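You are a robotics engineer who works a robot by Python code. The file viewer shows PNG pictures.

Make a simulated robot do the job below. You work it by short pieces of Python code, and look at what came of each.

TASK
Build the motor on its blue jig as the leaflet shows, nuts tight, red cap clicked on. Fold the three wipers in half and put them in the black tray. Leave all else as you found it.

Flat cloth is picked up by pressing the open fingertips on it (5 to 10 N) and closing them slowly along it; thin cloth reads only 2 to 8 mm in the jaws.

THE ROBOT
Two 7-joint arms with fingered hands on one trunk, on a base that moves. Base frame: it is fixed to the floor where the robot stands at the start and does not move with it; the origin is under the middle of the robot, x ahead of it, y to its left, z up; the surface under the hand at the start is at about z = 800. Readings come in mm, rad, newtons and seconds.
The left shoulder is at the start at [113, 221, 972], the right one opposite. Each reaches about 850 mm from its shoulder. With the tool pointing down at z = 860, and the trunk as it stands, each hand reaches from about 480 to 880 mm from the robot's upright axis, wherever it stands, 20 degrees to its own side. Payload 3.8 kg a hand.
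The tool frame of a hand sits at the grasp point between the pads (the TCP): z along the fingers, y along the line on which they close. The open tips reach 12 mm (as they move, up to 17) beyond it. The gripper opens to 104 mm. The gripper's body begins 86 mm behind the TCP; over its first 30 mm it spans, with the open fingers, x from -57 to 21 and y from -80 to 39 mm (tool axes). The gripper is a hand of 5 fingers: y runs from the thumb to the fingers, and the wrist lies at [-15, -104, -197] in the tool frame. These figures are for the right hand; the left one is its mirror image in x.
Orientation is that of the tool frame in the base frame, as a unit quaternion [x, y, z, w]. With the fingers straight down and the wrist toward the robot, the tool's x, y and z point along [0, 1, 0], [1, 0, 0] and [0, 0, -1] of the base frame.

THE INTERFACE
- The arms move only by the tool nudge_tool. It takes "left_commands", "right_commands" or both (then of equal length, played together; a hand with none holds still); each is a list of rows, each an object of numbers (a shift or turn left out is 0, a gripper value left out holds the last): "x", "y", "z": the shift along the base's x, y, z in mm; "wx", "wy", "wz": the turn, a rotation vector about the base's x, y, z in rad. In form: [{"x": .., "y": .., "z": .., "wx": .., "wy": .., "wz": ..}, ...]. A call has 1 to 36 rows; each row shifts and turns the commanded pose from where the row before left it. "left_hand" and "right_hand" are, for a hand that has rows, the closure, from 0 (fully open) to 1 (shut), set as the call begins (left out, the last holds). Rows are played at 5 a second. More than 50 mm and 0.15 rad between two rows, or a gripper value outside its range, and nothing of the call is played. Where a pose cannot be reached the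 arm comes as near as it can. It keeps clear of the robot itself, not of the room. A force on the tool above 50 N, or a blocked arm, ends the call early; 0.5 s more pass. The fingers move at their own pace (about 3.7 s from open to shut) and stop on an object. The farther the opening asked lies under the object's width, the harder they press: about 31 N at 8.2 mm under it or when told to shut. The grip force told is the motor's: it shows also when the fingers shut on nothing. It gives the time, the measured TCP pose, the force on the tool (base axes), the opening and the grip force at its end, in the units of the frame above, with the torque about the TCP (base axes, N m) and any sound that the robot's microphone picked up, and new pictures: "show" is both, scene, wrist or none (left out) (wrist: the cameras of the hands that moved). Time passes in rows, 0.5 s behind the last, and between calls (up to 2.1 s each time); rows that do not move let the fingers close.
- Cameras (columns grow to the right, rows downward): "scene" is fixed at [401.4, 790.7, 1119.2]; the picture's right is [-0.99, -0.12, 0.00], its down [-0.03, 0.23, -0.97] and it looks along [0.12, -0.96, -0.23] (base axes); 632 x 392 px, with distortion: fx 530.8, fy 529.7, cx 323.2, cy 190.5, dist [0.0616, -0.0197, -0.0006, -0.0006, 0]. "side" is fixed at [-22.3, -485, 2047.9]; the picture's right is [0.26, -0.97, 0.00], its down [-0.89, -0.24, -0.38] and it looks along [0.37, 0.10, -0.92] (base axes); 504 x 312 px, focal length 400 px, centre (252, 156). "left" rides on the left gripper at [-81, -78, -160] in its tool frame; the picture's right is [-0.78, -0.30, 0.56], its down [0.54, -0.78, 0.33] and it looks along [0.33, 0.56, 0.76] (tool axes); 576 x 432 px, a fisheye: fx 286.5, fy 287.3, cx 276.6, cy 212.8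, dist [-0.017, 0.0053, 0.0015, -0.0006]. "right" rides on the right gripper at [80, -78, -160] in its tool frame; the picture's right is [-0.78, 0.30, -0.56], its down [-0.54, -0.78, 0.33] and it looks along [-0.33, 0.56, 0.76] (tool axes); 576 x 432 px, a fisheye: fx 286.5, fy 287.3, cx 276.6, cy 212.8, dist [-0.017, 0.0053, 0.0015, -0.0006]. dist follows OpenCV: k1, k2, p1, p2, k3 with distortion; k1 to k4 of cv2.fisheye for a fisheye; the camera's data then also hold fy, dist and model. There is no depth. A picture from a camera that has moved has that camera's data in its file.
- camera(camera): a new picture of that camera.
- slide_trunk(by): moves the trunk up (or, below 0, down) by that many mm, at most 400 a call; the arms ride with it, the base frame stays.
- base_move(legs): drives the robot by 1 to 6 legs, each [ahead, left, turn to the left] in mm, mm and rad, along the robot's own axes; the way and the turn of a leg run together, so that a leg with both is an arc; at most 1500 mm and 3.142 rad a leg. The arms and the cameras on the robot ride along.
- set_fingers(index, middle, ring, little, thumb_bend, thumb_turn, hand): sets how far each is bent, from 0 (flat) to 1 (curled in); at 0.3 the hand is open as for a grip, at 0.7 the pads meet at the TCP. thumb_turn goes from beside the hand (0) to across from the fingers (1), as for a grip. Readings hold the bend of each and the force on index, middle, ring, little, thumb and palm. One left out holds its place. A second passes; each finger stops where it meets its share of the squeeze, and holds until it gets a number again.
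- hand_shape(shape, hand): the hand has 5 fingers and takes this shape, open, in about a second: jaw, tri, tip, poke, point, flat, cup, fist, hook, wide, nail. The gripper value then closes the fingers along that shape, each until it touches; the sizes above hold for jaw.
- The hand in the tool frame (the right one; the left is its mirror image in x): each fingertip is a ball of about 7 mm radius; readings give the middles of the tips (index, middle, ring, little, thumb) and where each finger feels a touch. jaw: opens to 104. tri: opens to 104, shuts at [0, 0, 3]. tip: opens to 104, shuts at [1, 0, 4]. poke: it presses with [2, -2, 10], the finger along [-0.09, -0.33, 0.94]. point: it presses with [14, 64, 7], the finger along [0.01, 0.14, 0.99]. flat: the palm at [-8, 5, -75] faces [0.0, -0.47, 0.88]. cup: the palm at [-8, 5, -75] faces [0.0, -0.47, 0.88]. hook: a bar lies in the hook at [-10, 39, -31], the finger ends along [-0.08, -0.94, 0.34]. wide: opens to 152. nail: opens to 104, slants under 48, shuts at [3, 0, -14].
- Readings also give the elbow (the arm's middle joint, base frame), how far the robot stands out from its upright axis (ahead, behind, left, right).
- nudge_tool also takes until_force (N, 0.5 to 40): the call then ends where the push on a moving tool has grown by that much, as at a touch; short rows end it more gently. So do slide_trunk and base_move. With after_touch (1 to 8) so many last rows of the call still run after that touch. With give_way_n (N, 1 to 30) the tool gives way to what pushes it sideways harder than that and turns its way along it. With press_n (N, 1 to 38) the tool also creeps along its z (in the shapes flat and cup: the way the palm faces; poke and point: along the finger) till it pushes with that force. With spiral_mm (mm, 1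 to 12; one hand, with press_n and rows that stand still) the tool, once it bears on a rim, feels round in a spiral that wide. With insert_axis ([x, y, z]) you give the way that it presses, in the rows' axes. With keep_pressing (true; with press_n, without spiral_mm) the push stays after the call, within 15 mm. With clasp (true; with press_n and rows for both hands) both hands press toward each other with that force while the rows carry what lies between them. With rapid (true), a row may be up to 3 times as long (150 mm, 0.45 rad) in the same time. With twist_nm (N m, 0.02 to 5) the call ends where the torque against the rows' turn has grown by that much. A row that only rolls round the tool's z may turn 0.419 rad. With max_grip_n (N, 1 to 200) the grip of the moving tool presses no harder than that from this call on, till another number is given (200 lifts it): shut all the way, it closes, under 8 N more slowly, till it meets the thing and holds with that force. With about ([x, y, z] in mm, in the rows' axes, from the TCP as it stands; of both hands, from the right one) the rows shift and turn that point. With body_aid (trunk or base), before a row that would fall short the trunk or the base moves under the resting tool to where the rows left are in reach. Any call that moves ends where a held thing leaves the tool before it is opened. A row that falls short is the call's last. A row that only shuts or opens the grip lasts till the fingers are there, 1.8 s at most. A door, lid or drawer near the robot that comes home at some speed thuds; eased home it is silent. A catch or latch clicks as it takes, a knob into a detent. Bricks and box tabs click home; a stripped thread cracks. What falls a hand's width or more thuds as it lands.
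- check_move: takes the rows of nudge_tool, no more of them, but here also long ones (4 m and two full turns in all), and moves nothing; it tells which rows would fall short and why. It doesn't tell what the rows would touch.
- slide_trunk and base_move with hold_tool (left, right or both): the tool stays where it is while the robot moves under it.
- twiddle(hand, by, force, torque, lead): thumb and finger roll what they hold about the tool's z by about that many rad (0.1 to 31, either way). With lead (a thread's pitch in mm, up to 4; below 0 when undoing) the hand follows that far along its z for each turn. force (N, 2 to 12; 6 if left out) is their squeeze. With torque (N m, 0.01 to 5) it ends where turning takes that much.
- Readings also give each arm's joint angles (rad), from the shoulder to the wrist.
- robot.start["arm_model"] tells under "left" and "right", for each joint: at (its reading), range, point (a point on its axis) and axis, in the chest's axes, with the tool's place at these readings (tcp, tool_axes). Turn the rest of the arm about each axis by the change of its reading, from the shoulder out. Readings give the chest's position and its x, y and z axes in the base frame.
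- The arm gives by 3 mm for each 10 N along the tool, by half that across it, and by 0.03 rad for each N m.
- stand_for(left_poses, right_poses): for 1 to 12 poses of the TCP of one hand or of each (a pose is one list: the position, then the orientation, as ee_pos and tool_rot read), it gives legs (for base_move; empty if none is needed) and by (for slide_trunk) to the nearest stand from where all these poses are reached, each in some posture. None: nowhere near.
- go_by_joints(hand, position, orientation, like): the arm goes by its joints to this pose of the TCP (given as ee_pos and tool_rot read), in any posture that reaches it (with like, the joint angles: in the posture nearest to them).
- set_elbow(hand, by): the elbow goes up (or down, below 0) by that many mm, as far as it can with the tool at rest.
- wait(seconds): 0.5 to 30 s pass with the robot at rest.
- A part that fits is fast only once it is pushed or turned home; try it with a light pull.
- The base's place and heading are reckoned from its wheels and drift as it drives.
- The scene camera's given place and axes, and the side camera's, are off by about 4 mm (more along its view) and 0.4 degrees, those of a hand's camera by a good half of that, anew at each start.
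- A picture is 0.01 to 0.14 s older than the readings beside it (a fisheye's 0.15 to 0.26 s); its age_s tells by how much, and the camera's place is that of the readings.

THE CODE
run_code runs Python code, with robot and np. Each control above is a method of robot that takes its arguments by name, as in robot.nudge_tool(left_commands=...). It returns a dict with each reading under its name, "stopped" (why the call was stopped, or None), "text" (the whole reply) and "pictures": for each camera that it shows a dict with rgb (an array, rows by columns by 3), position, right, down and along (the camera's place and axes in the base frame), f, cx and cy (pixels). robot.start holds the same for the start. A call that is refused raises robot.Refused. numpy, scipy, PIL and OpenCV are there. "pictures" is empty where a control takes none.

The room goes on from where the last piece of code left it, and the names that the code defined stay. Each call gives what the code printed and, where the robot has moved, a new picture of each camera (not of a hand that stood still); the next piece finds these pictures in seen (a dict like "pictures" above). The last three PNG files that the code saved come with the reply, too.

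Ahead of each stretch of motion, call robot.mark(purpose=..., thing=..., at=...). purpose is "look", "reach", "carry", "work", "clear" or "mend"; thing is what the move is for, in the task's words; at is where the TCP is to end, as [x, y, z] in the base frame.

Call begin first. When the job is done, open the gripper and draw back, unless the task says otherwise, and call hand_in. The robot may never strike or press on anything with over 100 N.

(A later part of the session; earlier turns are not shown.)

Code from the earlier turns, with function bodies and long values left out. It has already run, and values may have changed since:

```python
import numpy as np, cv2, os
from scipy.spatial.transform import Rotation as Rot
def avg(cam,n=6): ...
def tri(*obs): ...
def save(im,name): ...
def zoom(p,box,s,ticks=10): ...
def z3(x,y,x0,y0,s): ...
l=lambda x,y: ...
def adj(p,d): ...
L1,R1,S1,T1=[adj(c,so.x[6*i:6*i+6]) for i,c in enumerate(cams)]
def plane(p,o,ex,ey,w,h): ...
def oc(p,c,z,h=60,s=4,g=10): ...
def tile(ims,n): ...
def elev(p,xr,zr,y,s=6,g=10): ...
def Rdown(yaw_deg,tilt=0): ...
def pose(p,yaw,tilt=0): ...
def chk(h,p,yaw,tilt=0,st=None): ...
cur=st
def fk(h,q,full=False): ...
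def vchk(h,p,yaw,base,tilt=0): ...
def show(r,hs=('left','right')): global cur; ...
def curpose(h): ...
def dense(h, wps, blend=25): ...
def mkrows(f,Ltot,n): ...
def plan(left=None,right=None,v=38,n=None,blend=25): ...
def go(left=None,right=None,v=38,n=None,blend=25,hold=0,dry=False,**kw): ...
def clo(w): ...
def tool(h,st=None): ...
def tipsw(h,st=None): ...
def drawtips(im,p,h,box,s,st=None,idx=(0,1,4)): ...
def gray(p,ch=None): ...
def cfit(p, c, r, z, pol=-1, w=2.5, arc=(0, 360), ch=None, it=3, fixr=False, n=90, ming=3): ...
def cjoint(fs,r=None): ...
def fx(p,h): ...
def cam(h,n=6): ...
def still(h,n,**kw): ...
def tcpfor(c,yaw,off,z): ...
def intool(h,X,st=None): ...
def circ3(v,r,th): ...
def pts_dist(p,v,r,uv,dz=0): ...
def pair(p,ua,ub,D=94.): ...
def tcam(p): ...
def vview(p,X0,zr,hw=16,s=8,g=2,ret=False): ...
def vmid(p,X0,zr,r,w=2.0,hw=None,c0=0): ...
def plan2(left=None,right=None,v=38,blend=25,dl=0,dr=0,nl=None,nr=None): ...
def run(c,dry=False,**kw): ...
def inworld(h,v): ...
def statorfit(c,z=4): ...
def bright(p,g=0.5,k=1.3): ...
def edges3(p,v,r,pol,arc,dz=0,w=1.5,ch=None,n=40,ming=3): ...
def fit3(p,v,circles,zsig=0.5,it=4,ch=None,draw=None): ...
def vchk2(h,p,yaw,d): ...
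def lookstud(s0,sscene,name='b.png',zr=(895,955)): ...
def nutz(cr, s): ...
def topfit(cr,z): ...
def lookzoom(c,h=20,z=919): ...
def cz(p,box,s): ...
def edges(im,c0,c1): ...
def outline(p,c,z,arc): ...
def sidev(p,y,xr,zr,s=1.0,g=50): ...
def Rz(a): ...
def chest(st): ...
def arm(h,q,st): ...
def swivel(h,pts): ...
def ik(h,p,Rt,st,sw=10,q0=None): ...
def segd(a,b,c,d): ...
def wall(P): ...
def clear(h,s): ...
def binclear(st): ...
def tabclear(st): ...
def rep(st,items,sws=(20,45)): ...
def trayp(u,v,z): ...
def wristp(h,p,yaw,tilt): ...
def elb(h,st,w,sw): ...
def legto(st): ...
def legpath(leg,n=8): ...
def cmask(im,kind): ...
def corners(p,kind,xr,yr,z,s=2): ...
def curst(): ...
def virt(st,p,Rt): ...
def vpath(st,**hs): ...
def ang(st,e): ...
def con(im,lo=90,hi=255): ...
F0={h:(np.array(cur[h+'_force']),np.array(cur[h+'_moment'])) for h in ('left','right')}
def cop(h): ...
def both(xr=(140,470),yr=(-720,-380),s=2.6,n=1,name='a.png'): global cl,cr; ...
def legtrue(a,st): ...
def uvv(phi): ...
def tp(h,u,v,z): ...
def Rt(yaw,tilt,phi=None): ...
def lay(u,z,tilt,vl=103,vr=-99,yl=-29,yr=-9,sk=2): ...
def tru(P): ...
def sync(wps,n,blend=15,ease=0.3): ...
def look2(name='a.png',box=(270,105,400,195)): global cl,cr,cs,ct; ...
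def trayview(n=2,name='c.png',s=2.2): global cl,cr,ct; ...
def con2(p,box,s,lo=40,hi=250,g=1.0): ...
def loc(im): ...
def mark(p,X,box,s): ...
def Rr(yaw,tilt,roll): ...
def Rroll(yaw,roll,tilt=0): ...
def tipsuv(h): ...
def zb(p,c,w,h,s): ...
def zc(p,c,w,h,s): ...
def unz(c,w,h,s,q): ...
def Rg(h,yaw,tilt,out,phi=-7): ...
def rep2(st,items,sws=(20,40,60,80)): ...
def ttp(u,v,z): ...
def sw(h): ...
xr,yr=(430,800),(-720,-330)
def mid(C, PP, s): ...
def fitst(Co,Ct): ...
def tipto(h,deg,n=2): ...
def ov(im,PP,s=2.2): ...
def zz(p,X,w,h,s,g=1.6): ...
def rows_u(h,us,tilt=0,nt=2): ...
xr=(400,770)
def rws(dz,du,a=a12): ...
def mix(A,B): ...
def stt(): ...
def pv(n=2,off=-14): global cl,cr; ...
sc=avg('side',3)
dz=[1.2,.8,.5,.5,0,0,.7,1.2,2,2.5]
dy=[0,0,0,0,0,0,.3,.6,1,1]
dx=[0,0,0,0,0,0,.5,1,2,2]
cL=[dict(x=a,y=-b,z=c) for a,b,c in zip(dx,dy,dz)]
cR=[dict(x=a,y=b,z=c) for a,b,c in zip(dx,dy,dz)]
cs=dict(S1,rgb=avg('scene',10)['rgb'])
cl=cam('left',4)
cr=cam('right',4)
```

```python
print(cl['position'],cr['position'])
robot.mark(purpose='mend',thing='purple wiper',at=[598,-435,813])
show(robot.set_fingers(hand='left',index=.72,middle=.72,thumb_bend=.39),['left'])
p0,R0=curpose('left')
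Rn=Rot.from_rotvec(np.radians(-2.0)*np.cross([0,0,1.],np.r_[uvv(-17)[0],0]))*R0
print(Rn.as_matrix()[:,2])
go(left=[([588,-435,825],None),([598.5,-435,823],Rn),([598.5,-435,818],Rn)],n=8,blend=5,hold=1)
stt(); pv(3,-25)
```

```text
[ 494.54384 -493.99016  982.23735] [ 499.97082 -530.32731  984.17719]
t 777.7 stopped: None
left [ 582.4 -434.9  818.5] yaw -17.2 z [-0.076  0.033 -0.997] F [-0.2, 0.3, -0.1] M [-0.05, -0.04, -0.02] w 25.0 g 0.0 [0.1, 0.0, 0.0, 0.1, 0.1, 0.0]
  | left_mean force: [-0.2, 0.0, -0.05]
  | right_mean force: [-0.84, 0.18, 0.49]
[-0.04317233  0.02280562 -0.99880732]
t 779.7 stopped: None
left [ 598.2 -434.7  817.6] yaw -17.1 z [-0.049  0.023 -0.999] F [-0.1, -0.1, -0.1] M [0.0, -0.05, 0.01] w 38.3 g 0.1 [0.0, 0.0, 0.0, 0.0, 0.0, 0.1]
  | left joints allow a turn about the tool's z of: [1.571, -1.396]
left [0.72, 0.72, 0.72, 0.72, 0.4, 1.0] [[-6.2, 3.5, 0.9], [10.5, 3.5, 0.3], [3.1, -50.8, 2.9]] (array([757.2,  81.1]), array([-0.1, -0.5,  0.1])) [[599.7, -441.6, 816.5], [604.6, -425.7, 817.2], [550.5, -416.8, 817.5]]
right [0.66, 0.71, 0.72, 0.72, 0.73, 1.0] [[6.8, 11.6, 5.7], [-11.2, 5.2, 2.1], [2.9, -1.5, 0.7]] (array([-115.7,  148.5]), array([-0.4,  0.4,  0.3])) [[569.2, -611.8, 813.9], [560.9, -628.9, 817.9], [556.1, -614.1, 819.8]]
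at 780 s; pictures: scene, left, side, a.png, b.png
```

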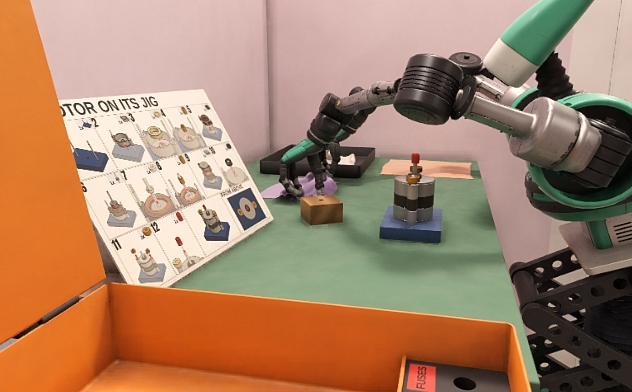

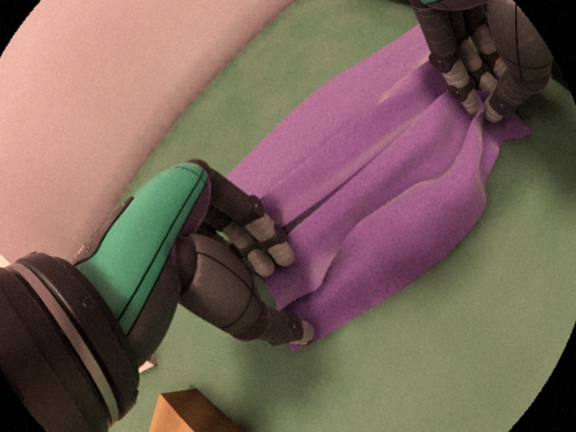

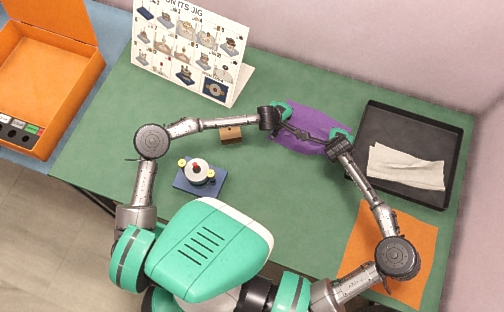

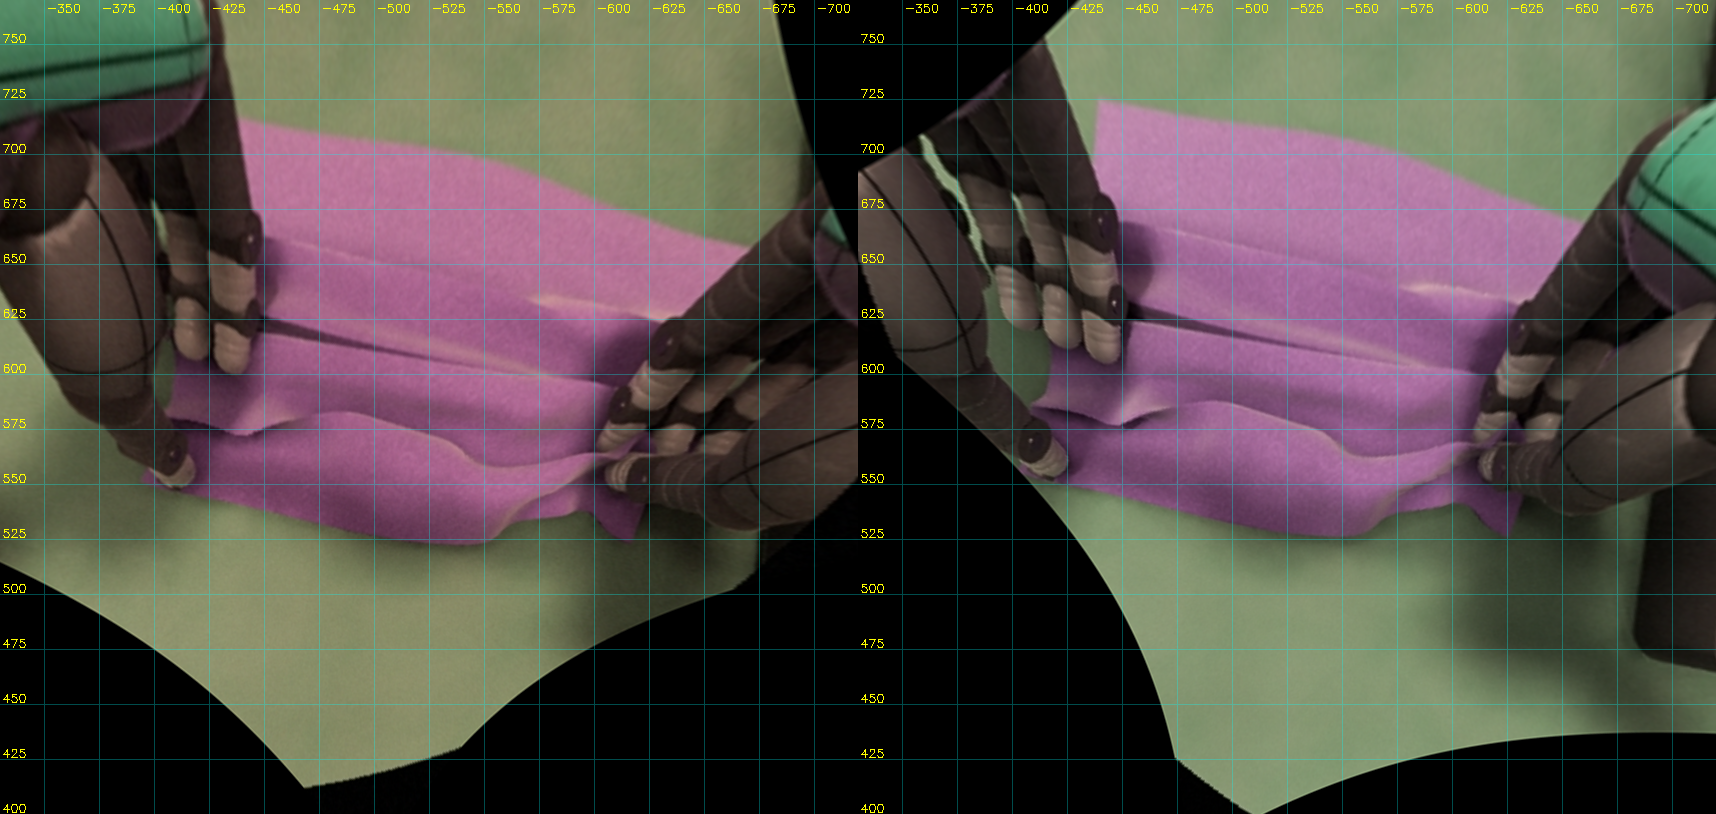

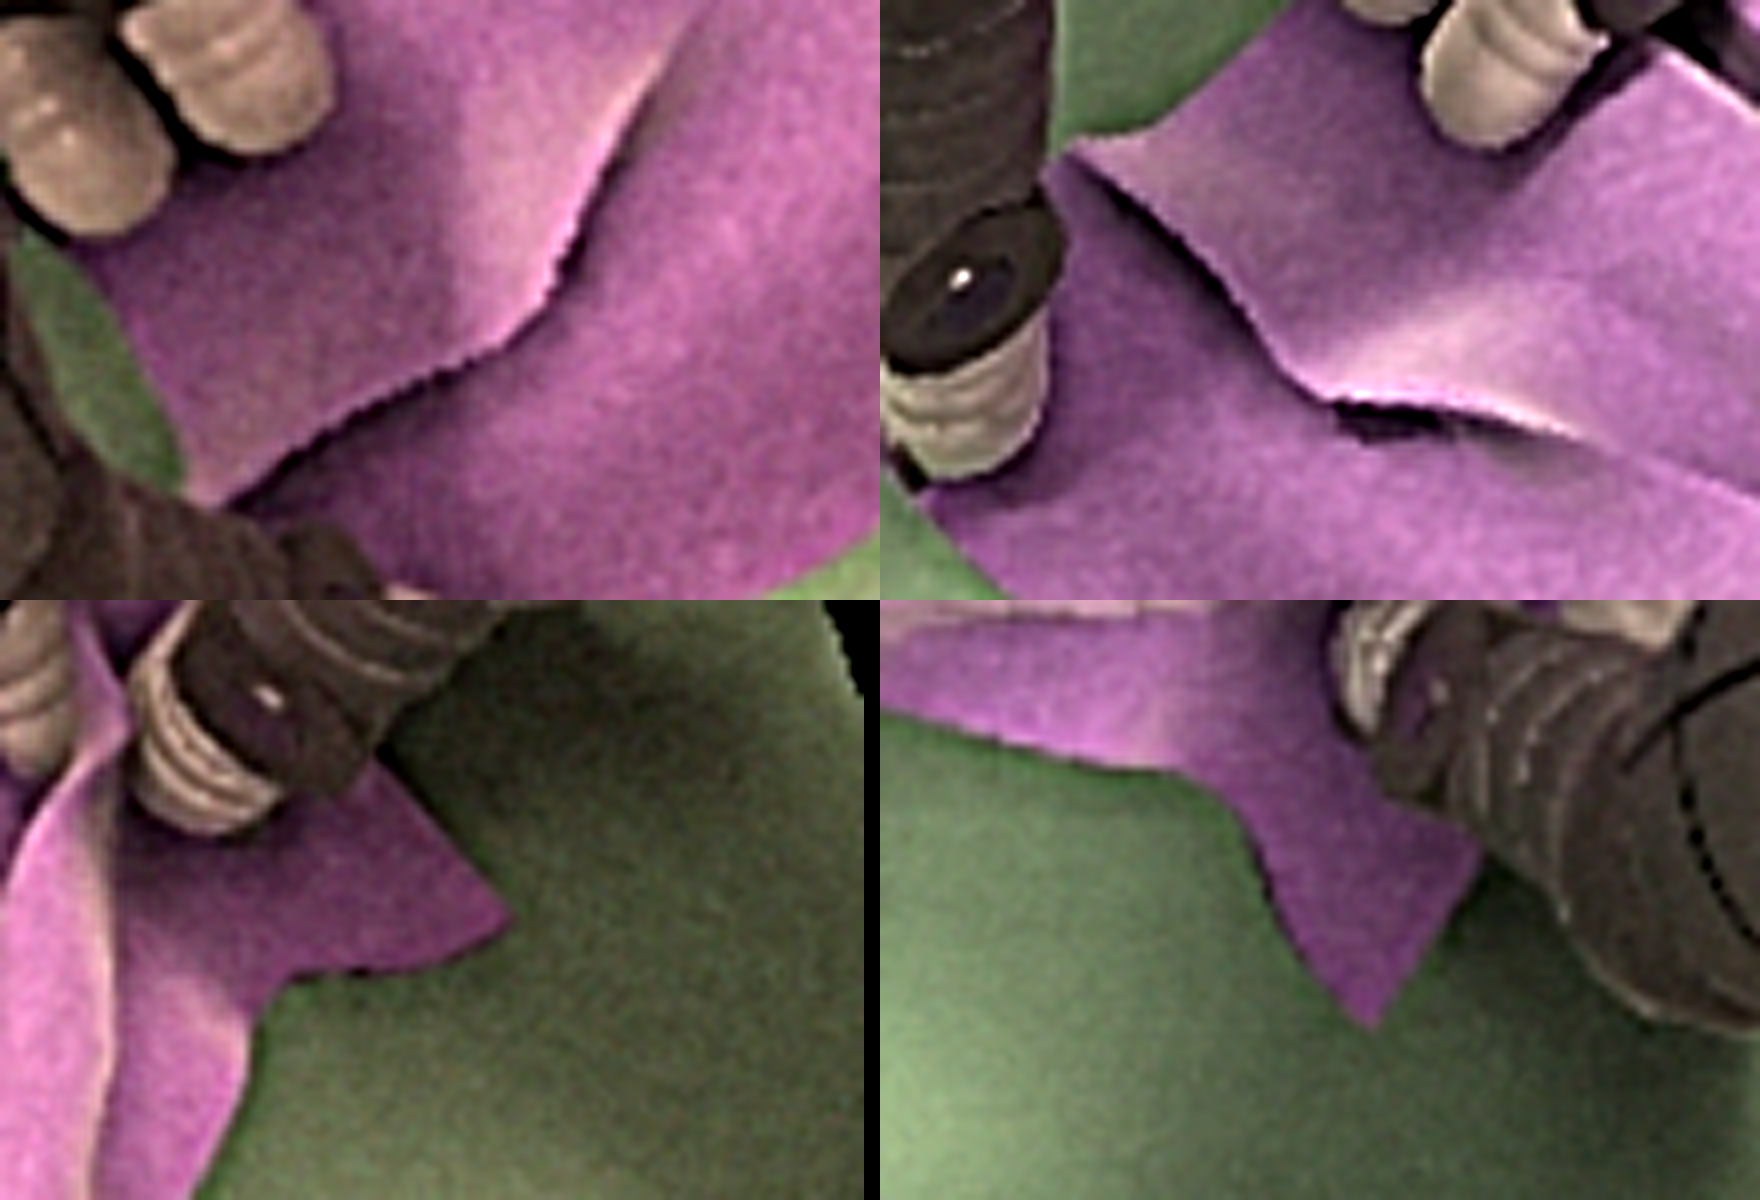

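```python
show(robot.set_fingers(hand='right',thumb_bend=.725),['right'])
F0['left']=(np.array(cur['left_force']),np.array(cur['left_moment']))
robot.mark(purpose='reach',thing='purple wiper',at=[602,-437,810])
show(robot.nudge_tool(left_commands=[dict(x=2,y=-1,z=-1),dict(x=1.5,y=-1,z=-2),dict(z=-2),dict(z=-1)],max_grip_n=10),['left'])
still('left',5,press_n=8); stt()
pv(2,-18)
```

```text
t 780.6 stopped: None
right [ 557.3 -617.3  820.2] yaw -7.1 z [-0.072  0.009 -0.997] F [-0.7, 0.1, 0.3] M [-0.02, -0.09, -0.03] w 0.4 g 0.0 [0.0, 0.1, 0.0, 0.1, 0.1, 0.0]
  | left_mean force: [-0.21, 0.13, -0.19]
  | right_mean force: [-0.71, 0.17, 0.36]
t 781.9 stopped: None
left [ 602.  -437.5  813.6] yaw -17.2 z [-0.046  0.026 -0.999] F [-0.1, -1.2, 3.7] M [0.03, -0.11, -0.02] w 38.3 g 0.0 [0.1, 0.0, 0.1, 0.1, 0.0, 0.0]
  | left joints allow a turn about the tool's z of: [1.571, -1.396]
t 783.0 stopped: None
left [ 600.8 -438.1  811.9] yaw -17.2 z [-0.043  0.025 -0.999] F [-0.2, -2.1, 7.0] M [0.0, -0.13, -0.01] w 38.4 g 0.0 [0.0, 0.1, 0.1, 0.0, 0.0, 0.0]
  | left_mean force: [-0.51, -1.7, 5.33]
  | right_mean force: [-0.58, 0.15, 0.25]
  | left joints allow a turn about the tool's z of: [1.571, -1.396]
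left [0.72, 0.73, 0.73, 0.72, 0.4, 1.0] [[-6.2, 3.5, 0.9], [11.0, 0.5, -1.5], [3.1, -50.8, 2.9]] (array([8.2, 7.6]), array([ 0.1, -2.2,  7.2])) [[602.3, -445.0, 810.8], [604.6, -427.8, 813.5], [553.1, -420.0, 811.5]]
code162:9: RuntimeWarning: divide by zero encountered in divide
  F=np.array(cur[h+'_force'])-F0[h][0]; M=np.array(cur[h+'_moment'])-F0[h][1]; X=np.array([-M[1],M[0],0])/F[2]*1000
code162:9: RuntimeWarning: invalid value encountered in divide
  F=np.array(cur[h+'_force'])-F0[h][0]; M=np.array(cur[h+'_moment'])-F0[h][1]; X=np.array([-M[1],M[0],0])/F[2]*1000
code162:10: RuntimeWarning: invalid value encountered in matmul
  return (tool(h)[1].T@X).round(1)[:2],F.round(1)
right [0.7, 0.72, 0.72, 0.72, 0.71, 1.0] [[5.6, 8.8, 4.2], [-11.3, 2.8, 1.3], [1.5, -7.7, 3.0]] (array([nan, nan]), array([-0.1,  0.3,  0. ])) [[565.6, -613.1, 815.6], [557.8, -629.1, 818.9], [548.9, -615.1, 818.0]]
at 783 s; pictures: scene, left, side, a.png, b.png
```

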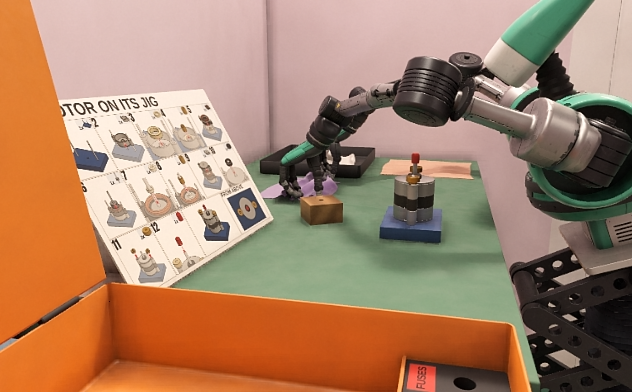

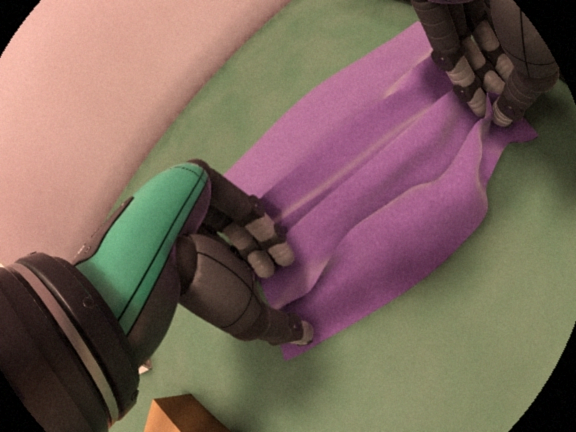

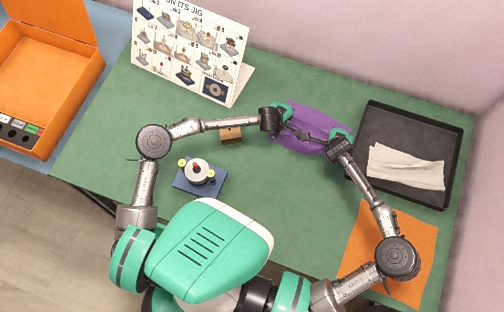

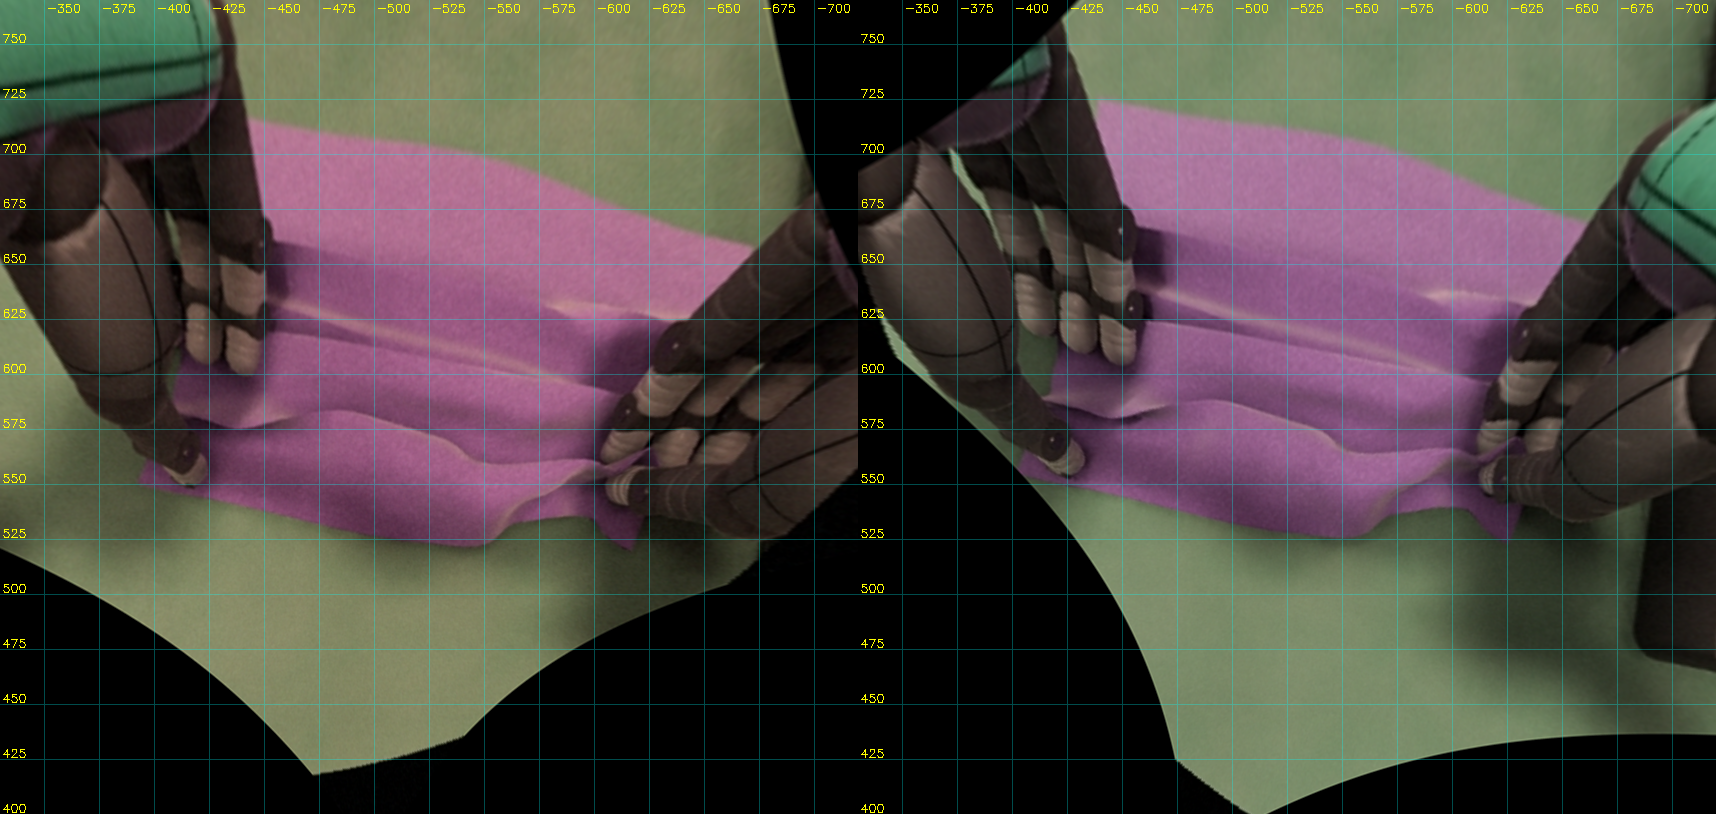

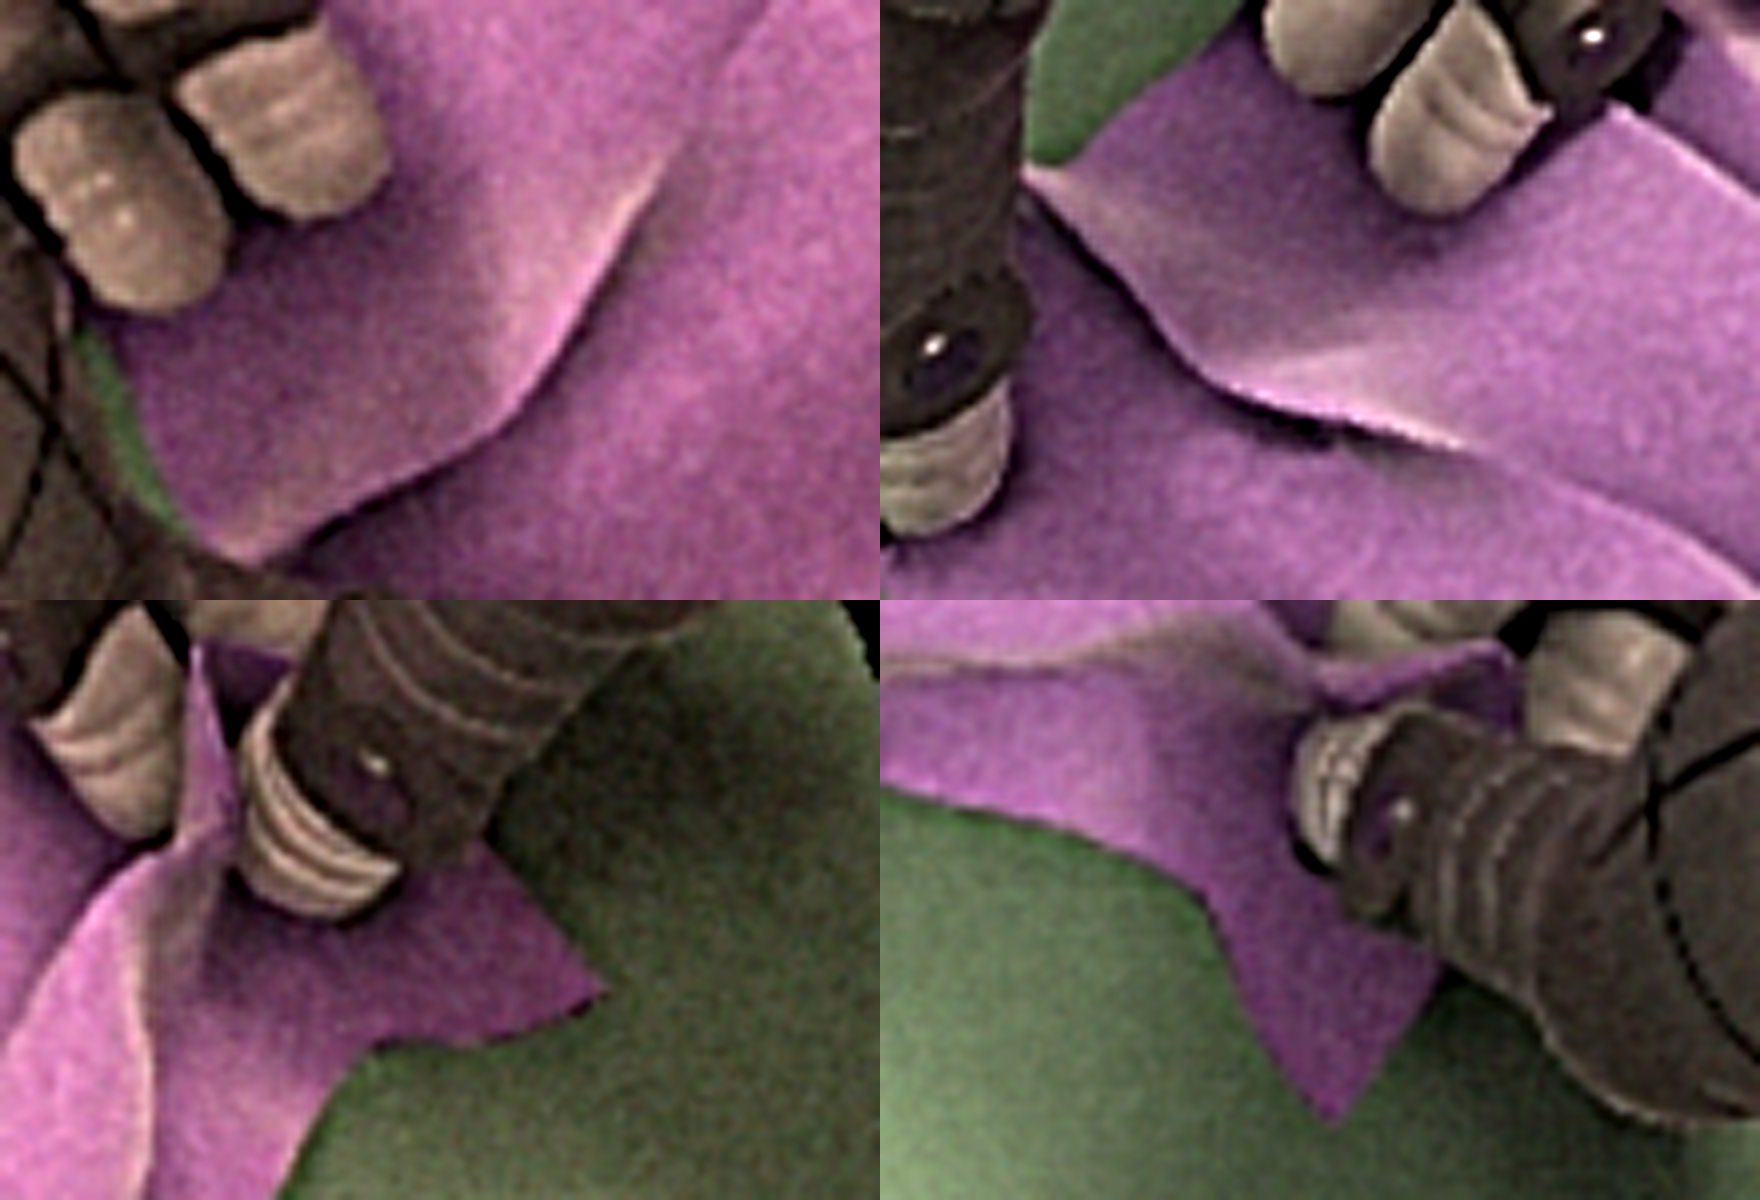

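```python
robot.mark(purpose='work',thing='purple wiper',at=[601,-438,812])
show(robot.nudge_tool(left_commands=tipto('left',-1.6,2)+[{'x':0}]*2,press_n=8),['left']); print(cop('left'))
show(robot.set_fingers(hand='left',thumb_bend=.58),['left']); print(cop('left'))
show(robot.nudge_tool(left_commands=tipto('left',2.4,3)+[{'x':0}]*3,press_n=8),['left']); stt()
pv(2,-10)
```

```text
t 784.0 stopped: None
left [ 600.6 -438.1  812.2] yaw -17.2 z [-0.027  0.013 -1.   ] F [-0.3, -1.8, 7.9] M [0.09, 0.13, 0.01] w 38.0 g 0.1 [0.1, 0.0, 0.0, 0.0, 0.1, 0.1]
  | left_mean force: [-0.26, -1.69, 7.93]
  | right_mean force: [-0.62, 0.09, 0.25]
  | left joints allow a turn about the tool's z of: [1.571, -1.396]
(array([  8.4, -27.1]), array([ 0. , -1.9,  8.1]))
t 784.9 stopped: None
left [ 598.5 -437.1  812.3] yaw -17.2 z [-0.032  0.013 -0.999] F [-5.7, 1.7, 9.9] M [0.1, 0.26, -0.02] w 28.6 g 0.1 [0.1, 0.0, 0.0, 0.1, 0.0, 0.0]
  | left_mean force: [-3.78, 0.45, 9.03]
  | right_mean force: [-0.52, 0.01, 0.09]
(array([  3.8, -34.3]), array([-5.4,  1.6, 10.1]))
t 786.4 stopped: None
left [ 600.  -437.2  812.4] yaw -17.2 z [-0.062  0.024 -0.998] F [-3.8, 0.4, 7.6] M [0.04, 0.07, -0.02] w 20.8 g 0.0 [0.1, 0.1, 0.0, 0.0, 0.0, 0.0]
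  | left_mean force: [-4.01, 0.46, 7.81]
  | right_mean force: [-0.3, 0.08, 0.0]
  | left joints allow a turn about the tool's z of: [1.396, -1.396]
left [0.72, 0.73, 0.73, 0.72, 0.55, 1.0] [[-6.1, 1.5, 0.7], [10.4, 2.4, -1.2], [0.5, -33.1, 3.5]] (array([  4.9, -18.9]), array([-3.5,  0.3,  7.8])) [[599.6, -443.5, 811.6], [605.4, -428.0, 813.5], [568.4, -426.9, 811.1]]
right [0.7, 0.72, 0.72, 0.72, 0.71, 1.0] [[5.6, 8.8, 4.2], [-11.3, 2.8, 1.3], [1.5, -7.7, 3.0]] (array([140.5,  49.7]), array([ 0.4,  0.3, -0.3])) [[565.4, -612.7, 816.1], [557.6, -628.7, 819.4], [548.6, -614.7, 818.5]]
at 786 s; pictures: scene, left, side, a.png, b.png
```

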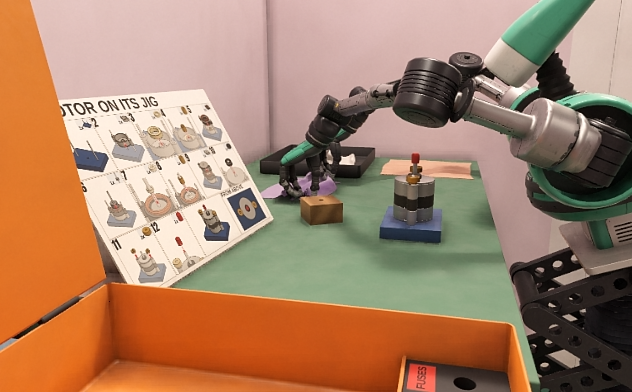

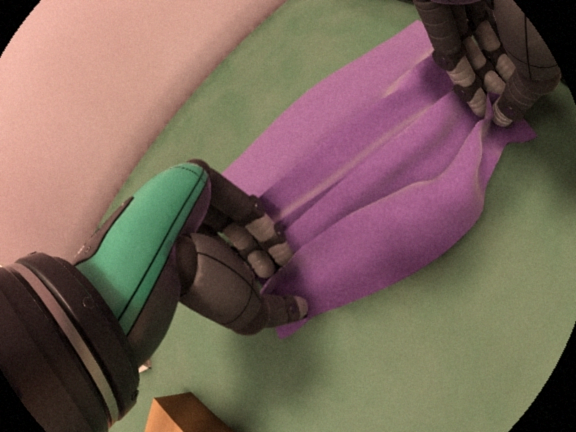

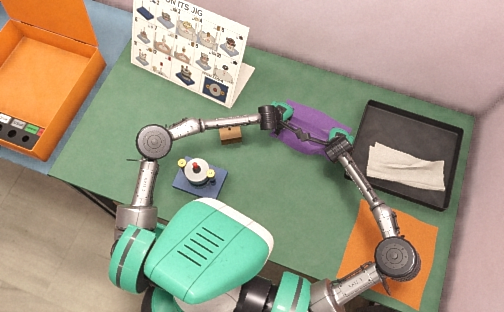

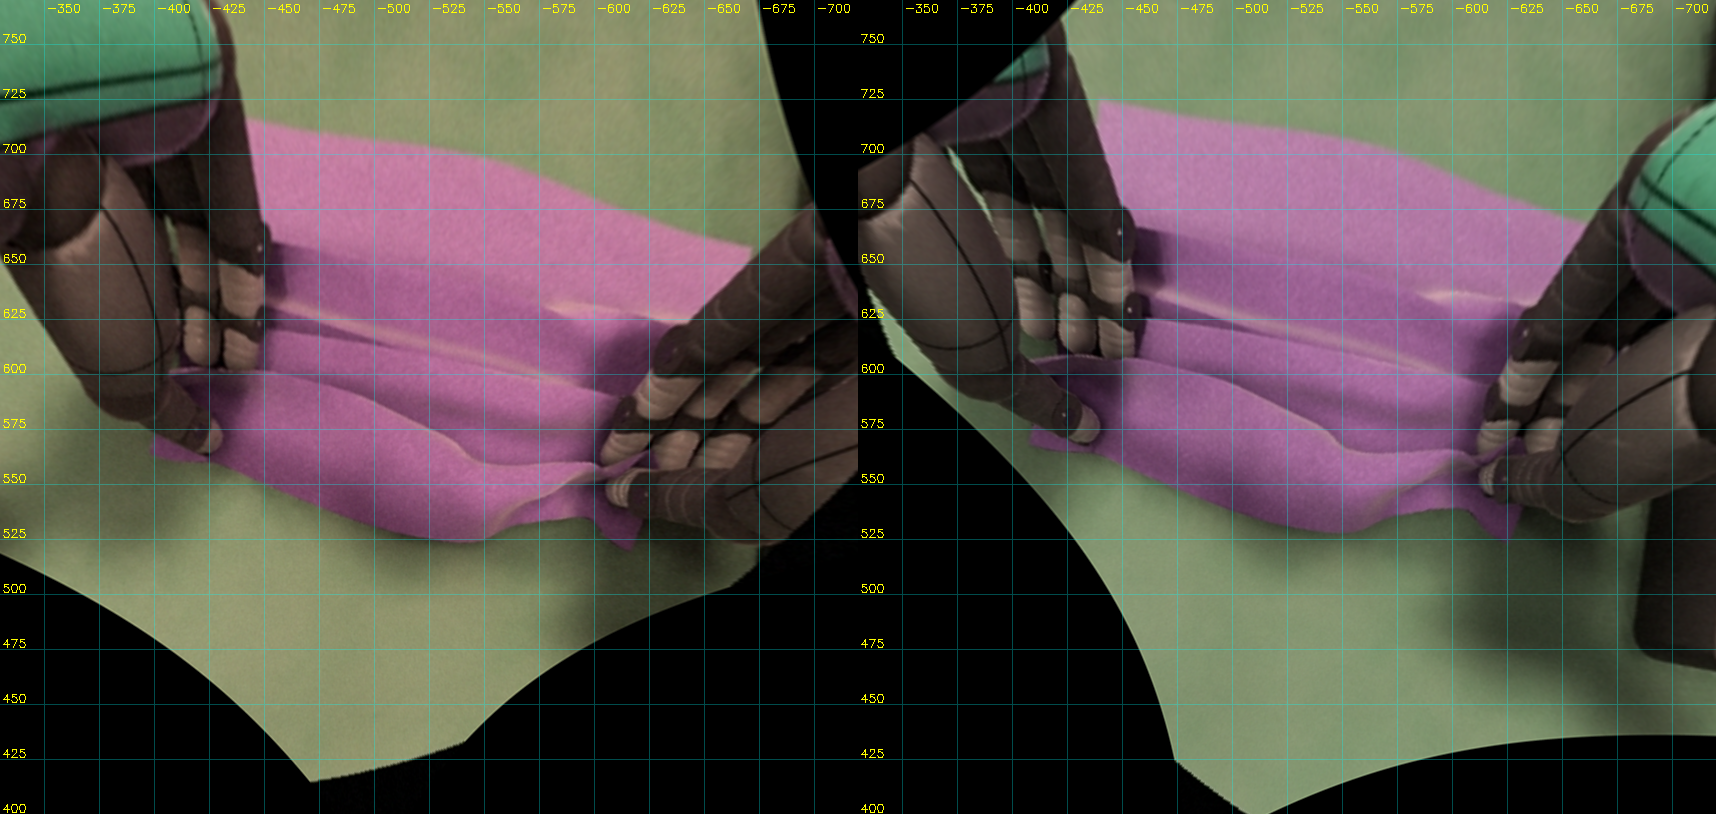

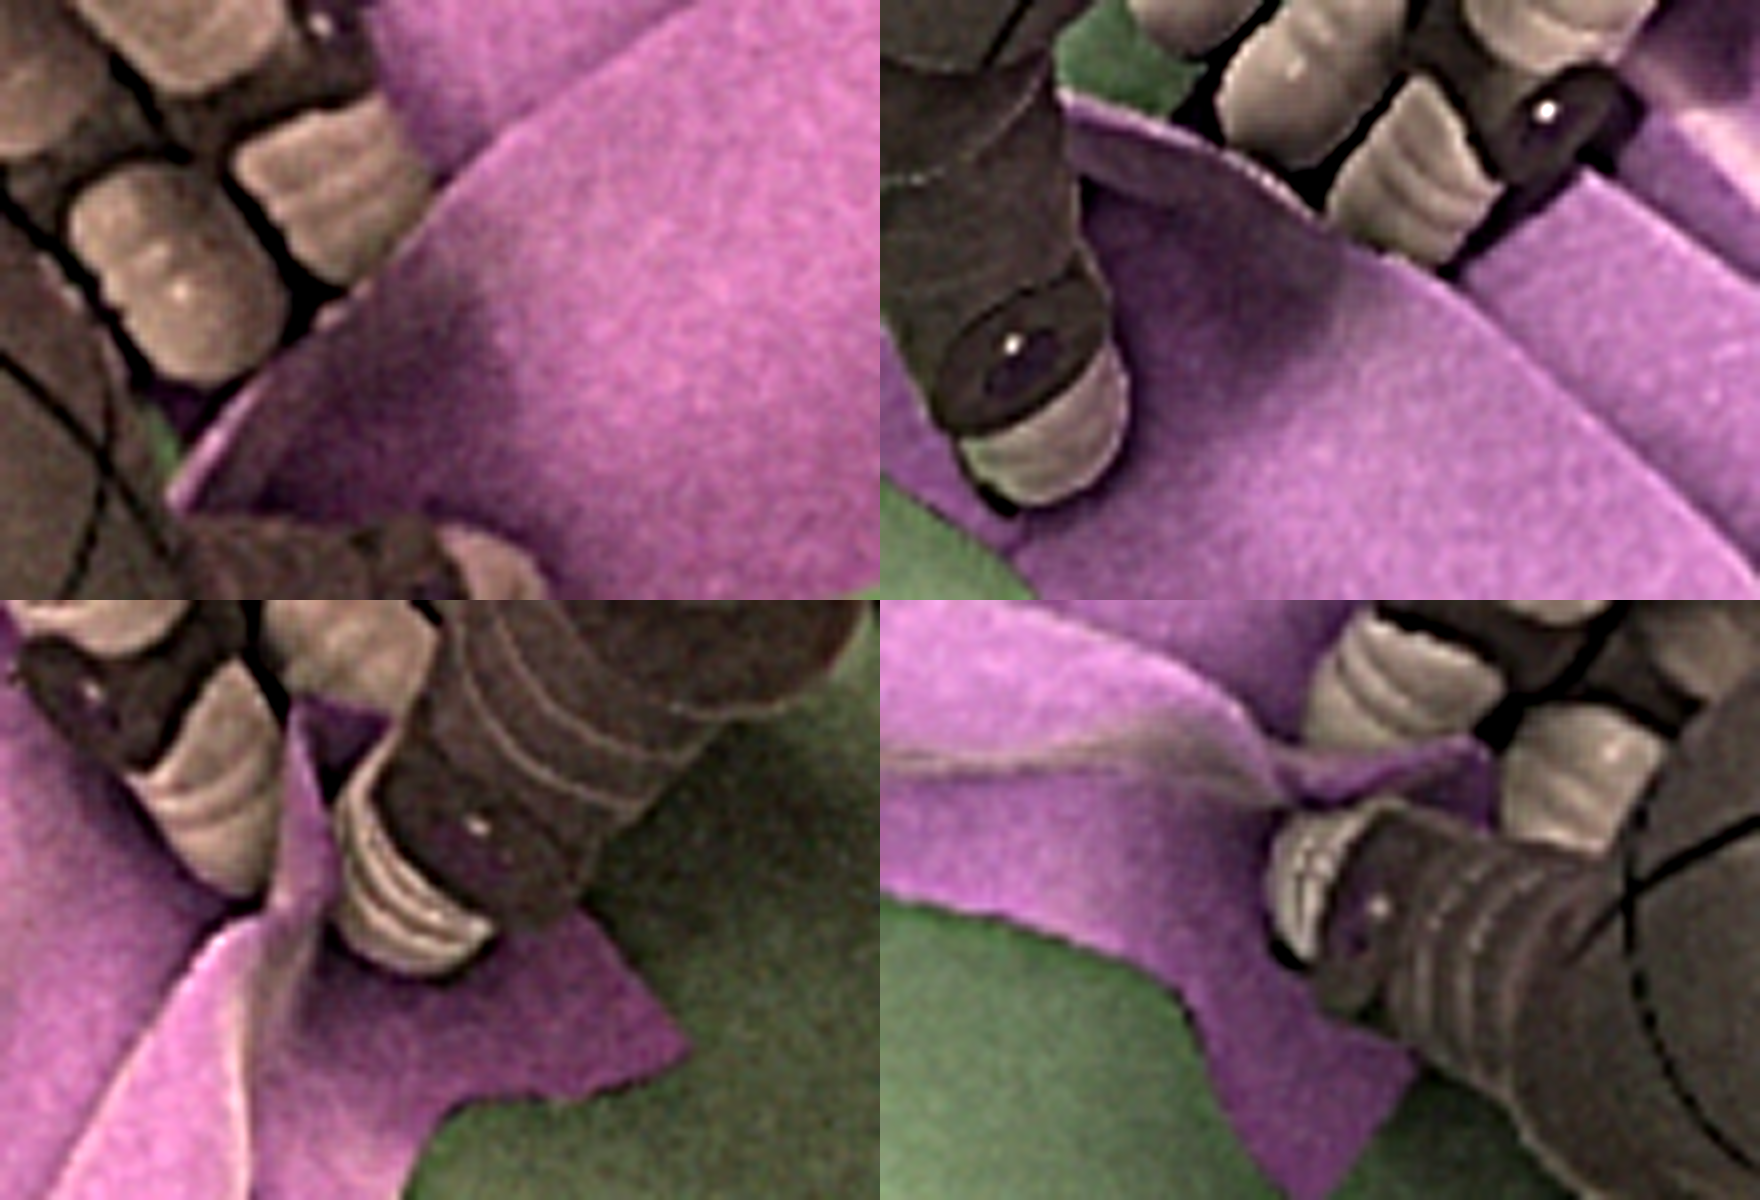

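```python
show(robot.set_fingers(hand='left',thumb_bend=.74),['left']); print(cop('left'))
show(robot.nudge_tool(left_commands=tipto('left',.7,2)+[{'x':0}]*6,press_n=6),['left']); stt()
pv(2,-6)
```

```text
t 787.7 stopped: None
left [ 598.7 -436.7  813.5] yaw -17.2 z [-0.068  0.025 -0.997] F [-5.6, 1.9, 9.2] M [0.07, 0.21, -0.02] w 14.5 g 0.0 [0.0, 0.0, 0.0, 0.0, 0.0, 0.0]
  | left_mean force: [-4.86, 1.05, 8.32]
  | right_mean force: [-0.28, 0.06, 0.01]
(array([  2.7, -30.8]), array([-5.3,  1.8,  9.4]))
t 789.4 stopped: None
left [ 599.7 -437.1  813.5] yaw -17.3 z [-0.073  0.025 -0.997] F [-4.3, 0.9, 6.7] M [0.0, -0.03, 0.0] w 0.1 g 0.0 [0.0, 0.0, 0.1, 0.0, 0.0, 0.1]
  | left_mean force: [-3.68, 0.6, 6.33]
  | right_mean force: [-0.3, 0.11, 0.03]
  | left joints allow a turn about the tool's z of: [1.396, -1.396]
left [0.71, 0.72, 0.73, 0.72, 0.69, 1.0] [[-6.2, 3.5, 2.1], [11.2, 2.0, 0.1], [-1.7, -10.1, 2.7]] (array([ 4.2, -5.9]), array([-4. ,  0.8,  6.9])) [[601.0, -444.0, 811.1], [604.9, -427.0, 813.3], [589.4, -435.7, 811.6]]
right [0.7, 0.72, 0.72, 0.72, 0.7, 1.0] [[5.6, 8.8, 4.2], [-11.3, 2.8, 1.3], [1.5, -7.7, 3.0]] (array([ 71.4, -33.9]), array([ 0.2,  0.3, -0.4])) [[565.3, -612.6, 816.2], [557.5, -628.6, 819.5], [548.5, -614.6, 818.6]]
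at 789 s; pictures: scene, left, side, a.png, b.png
```

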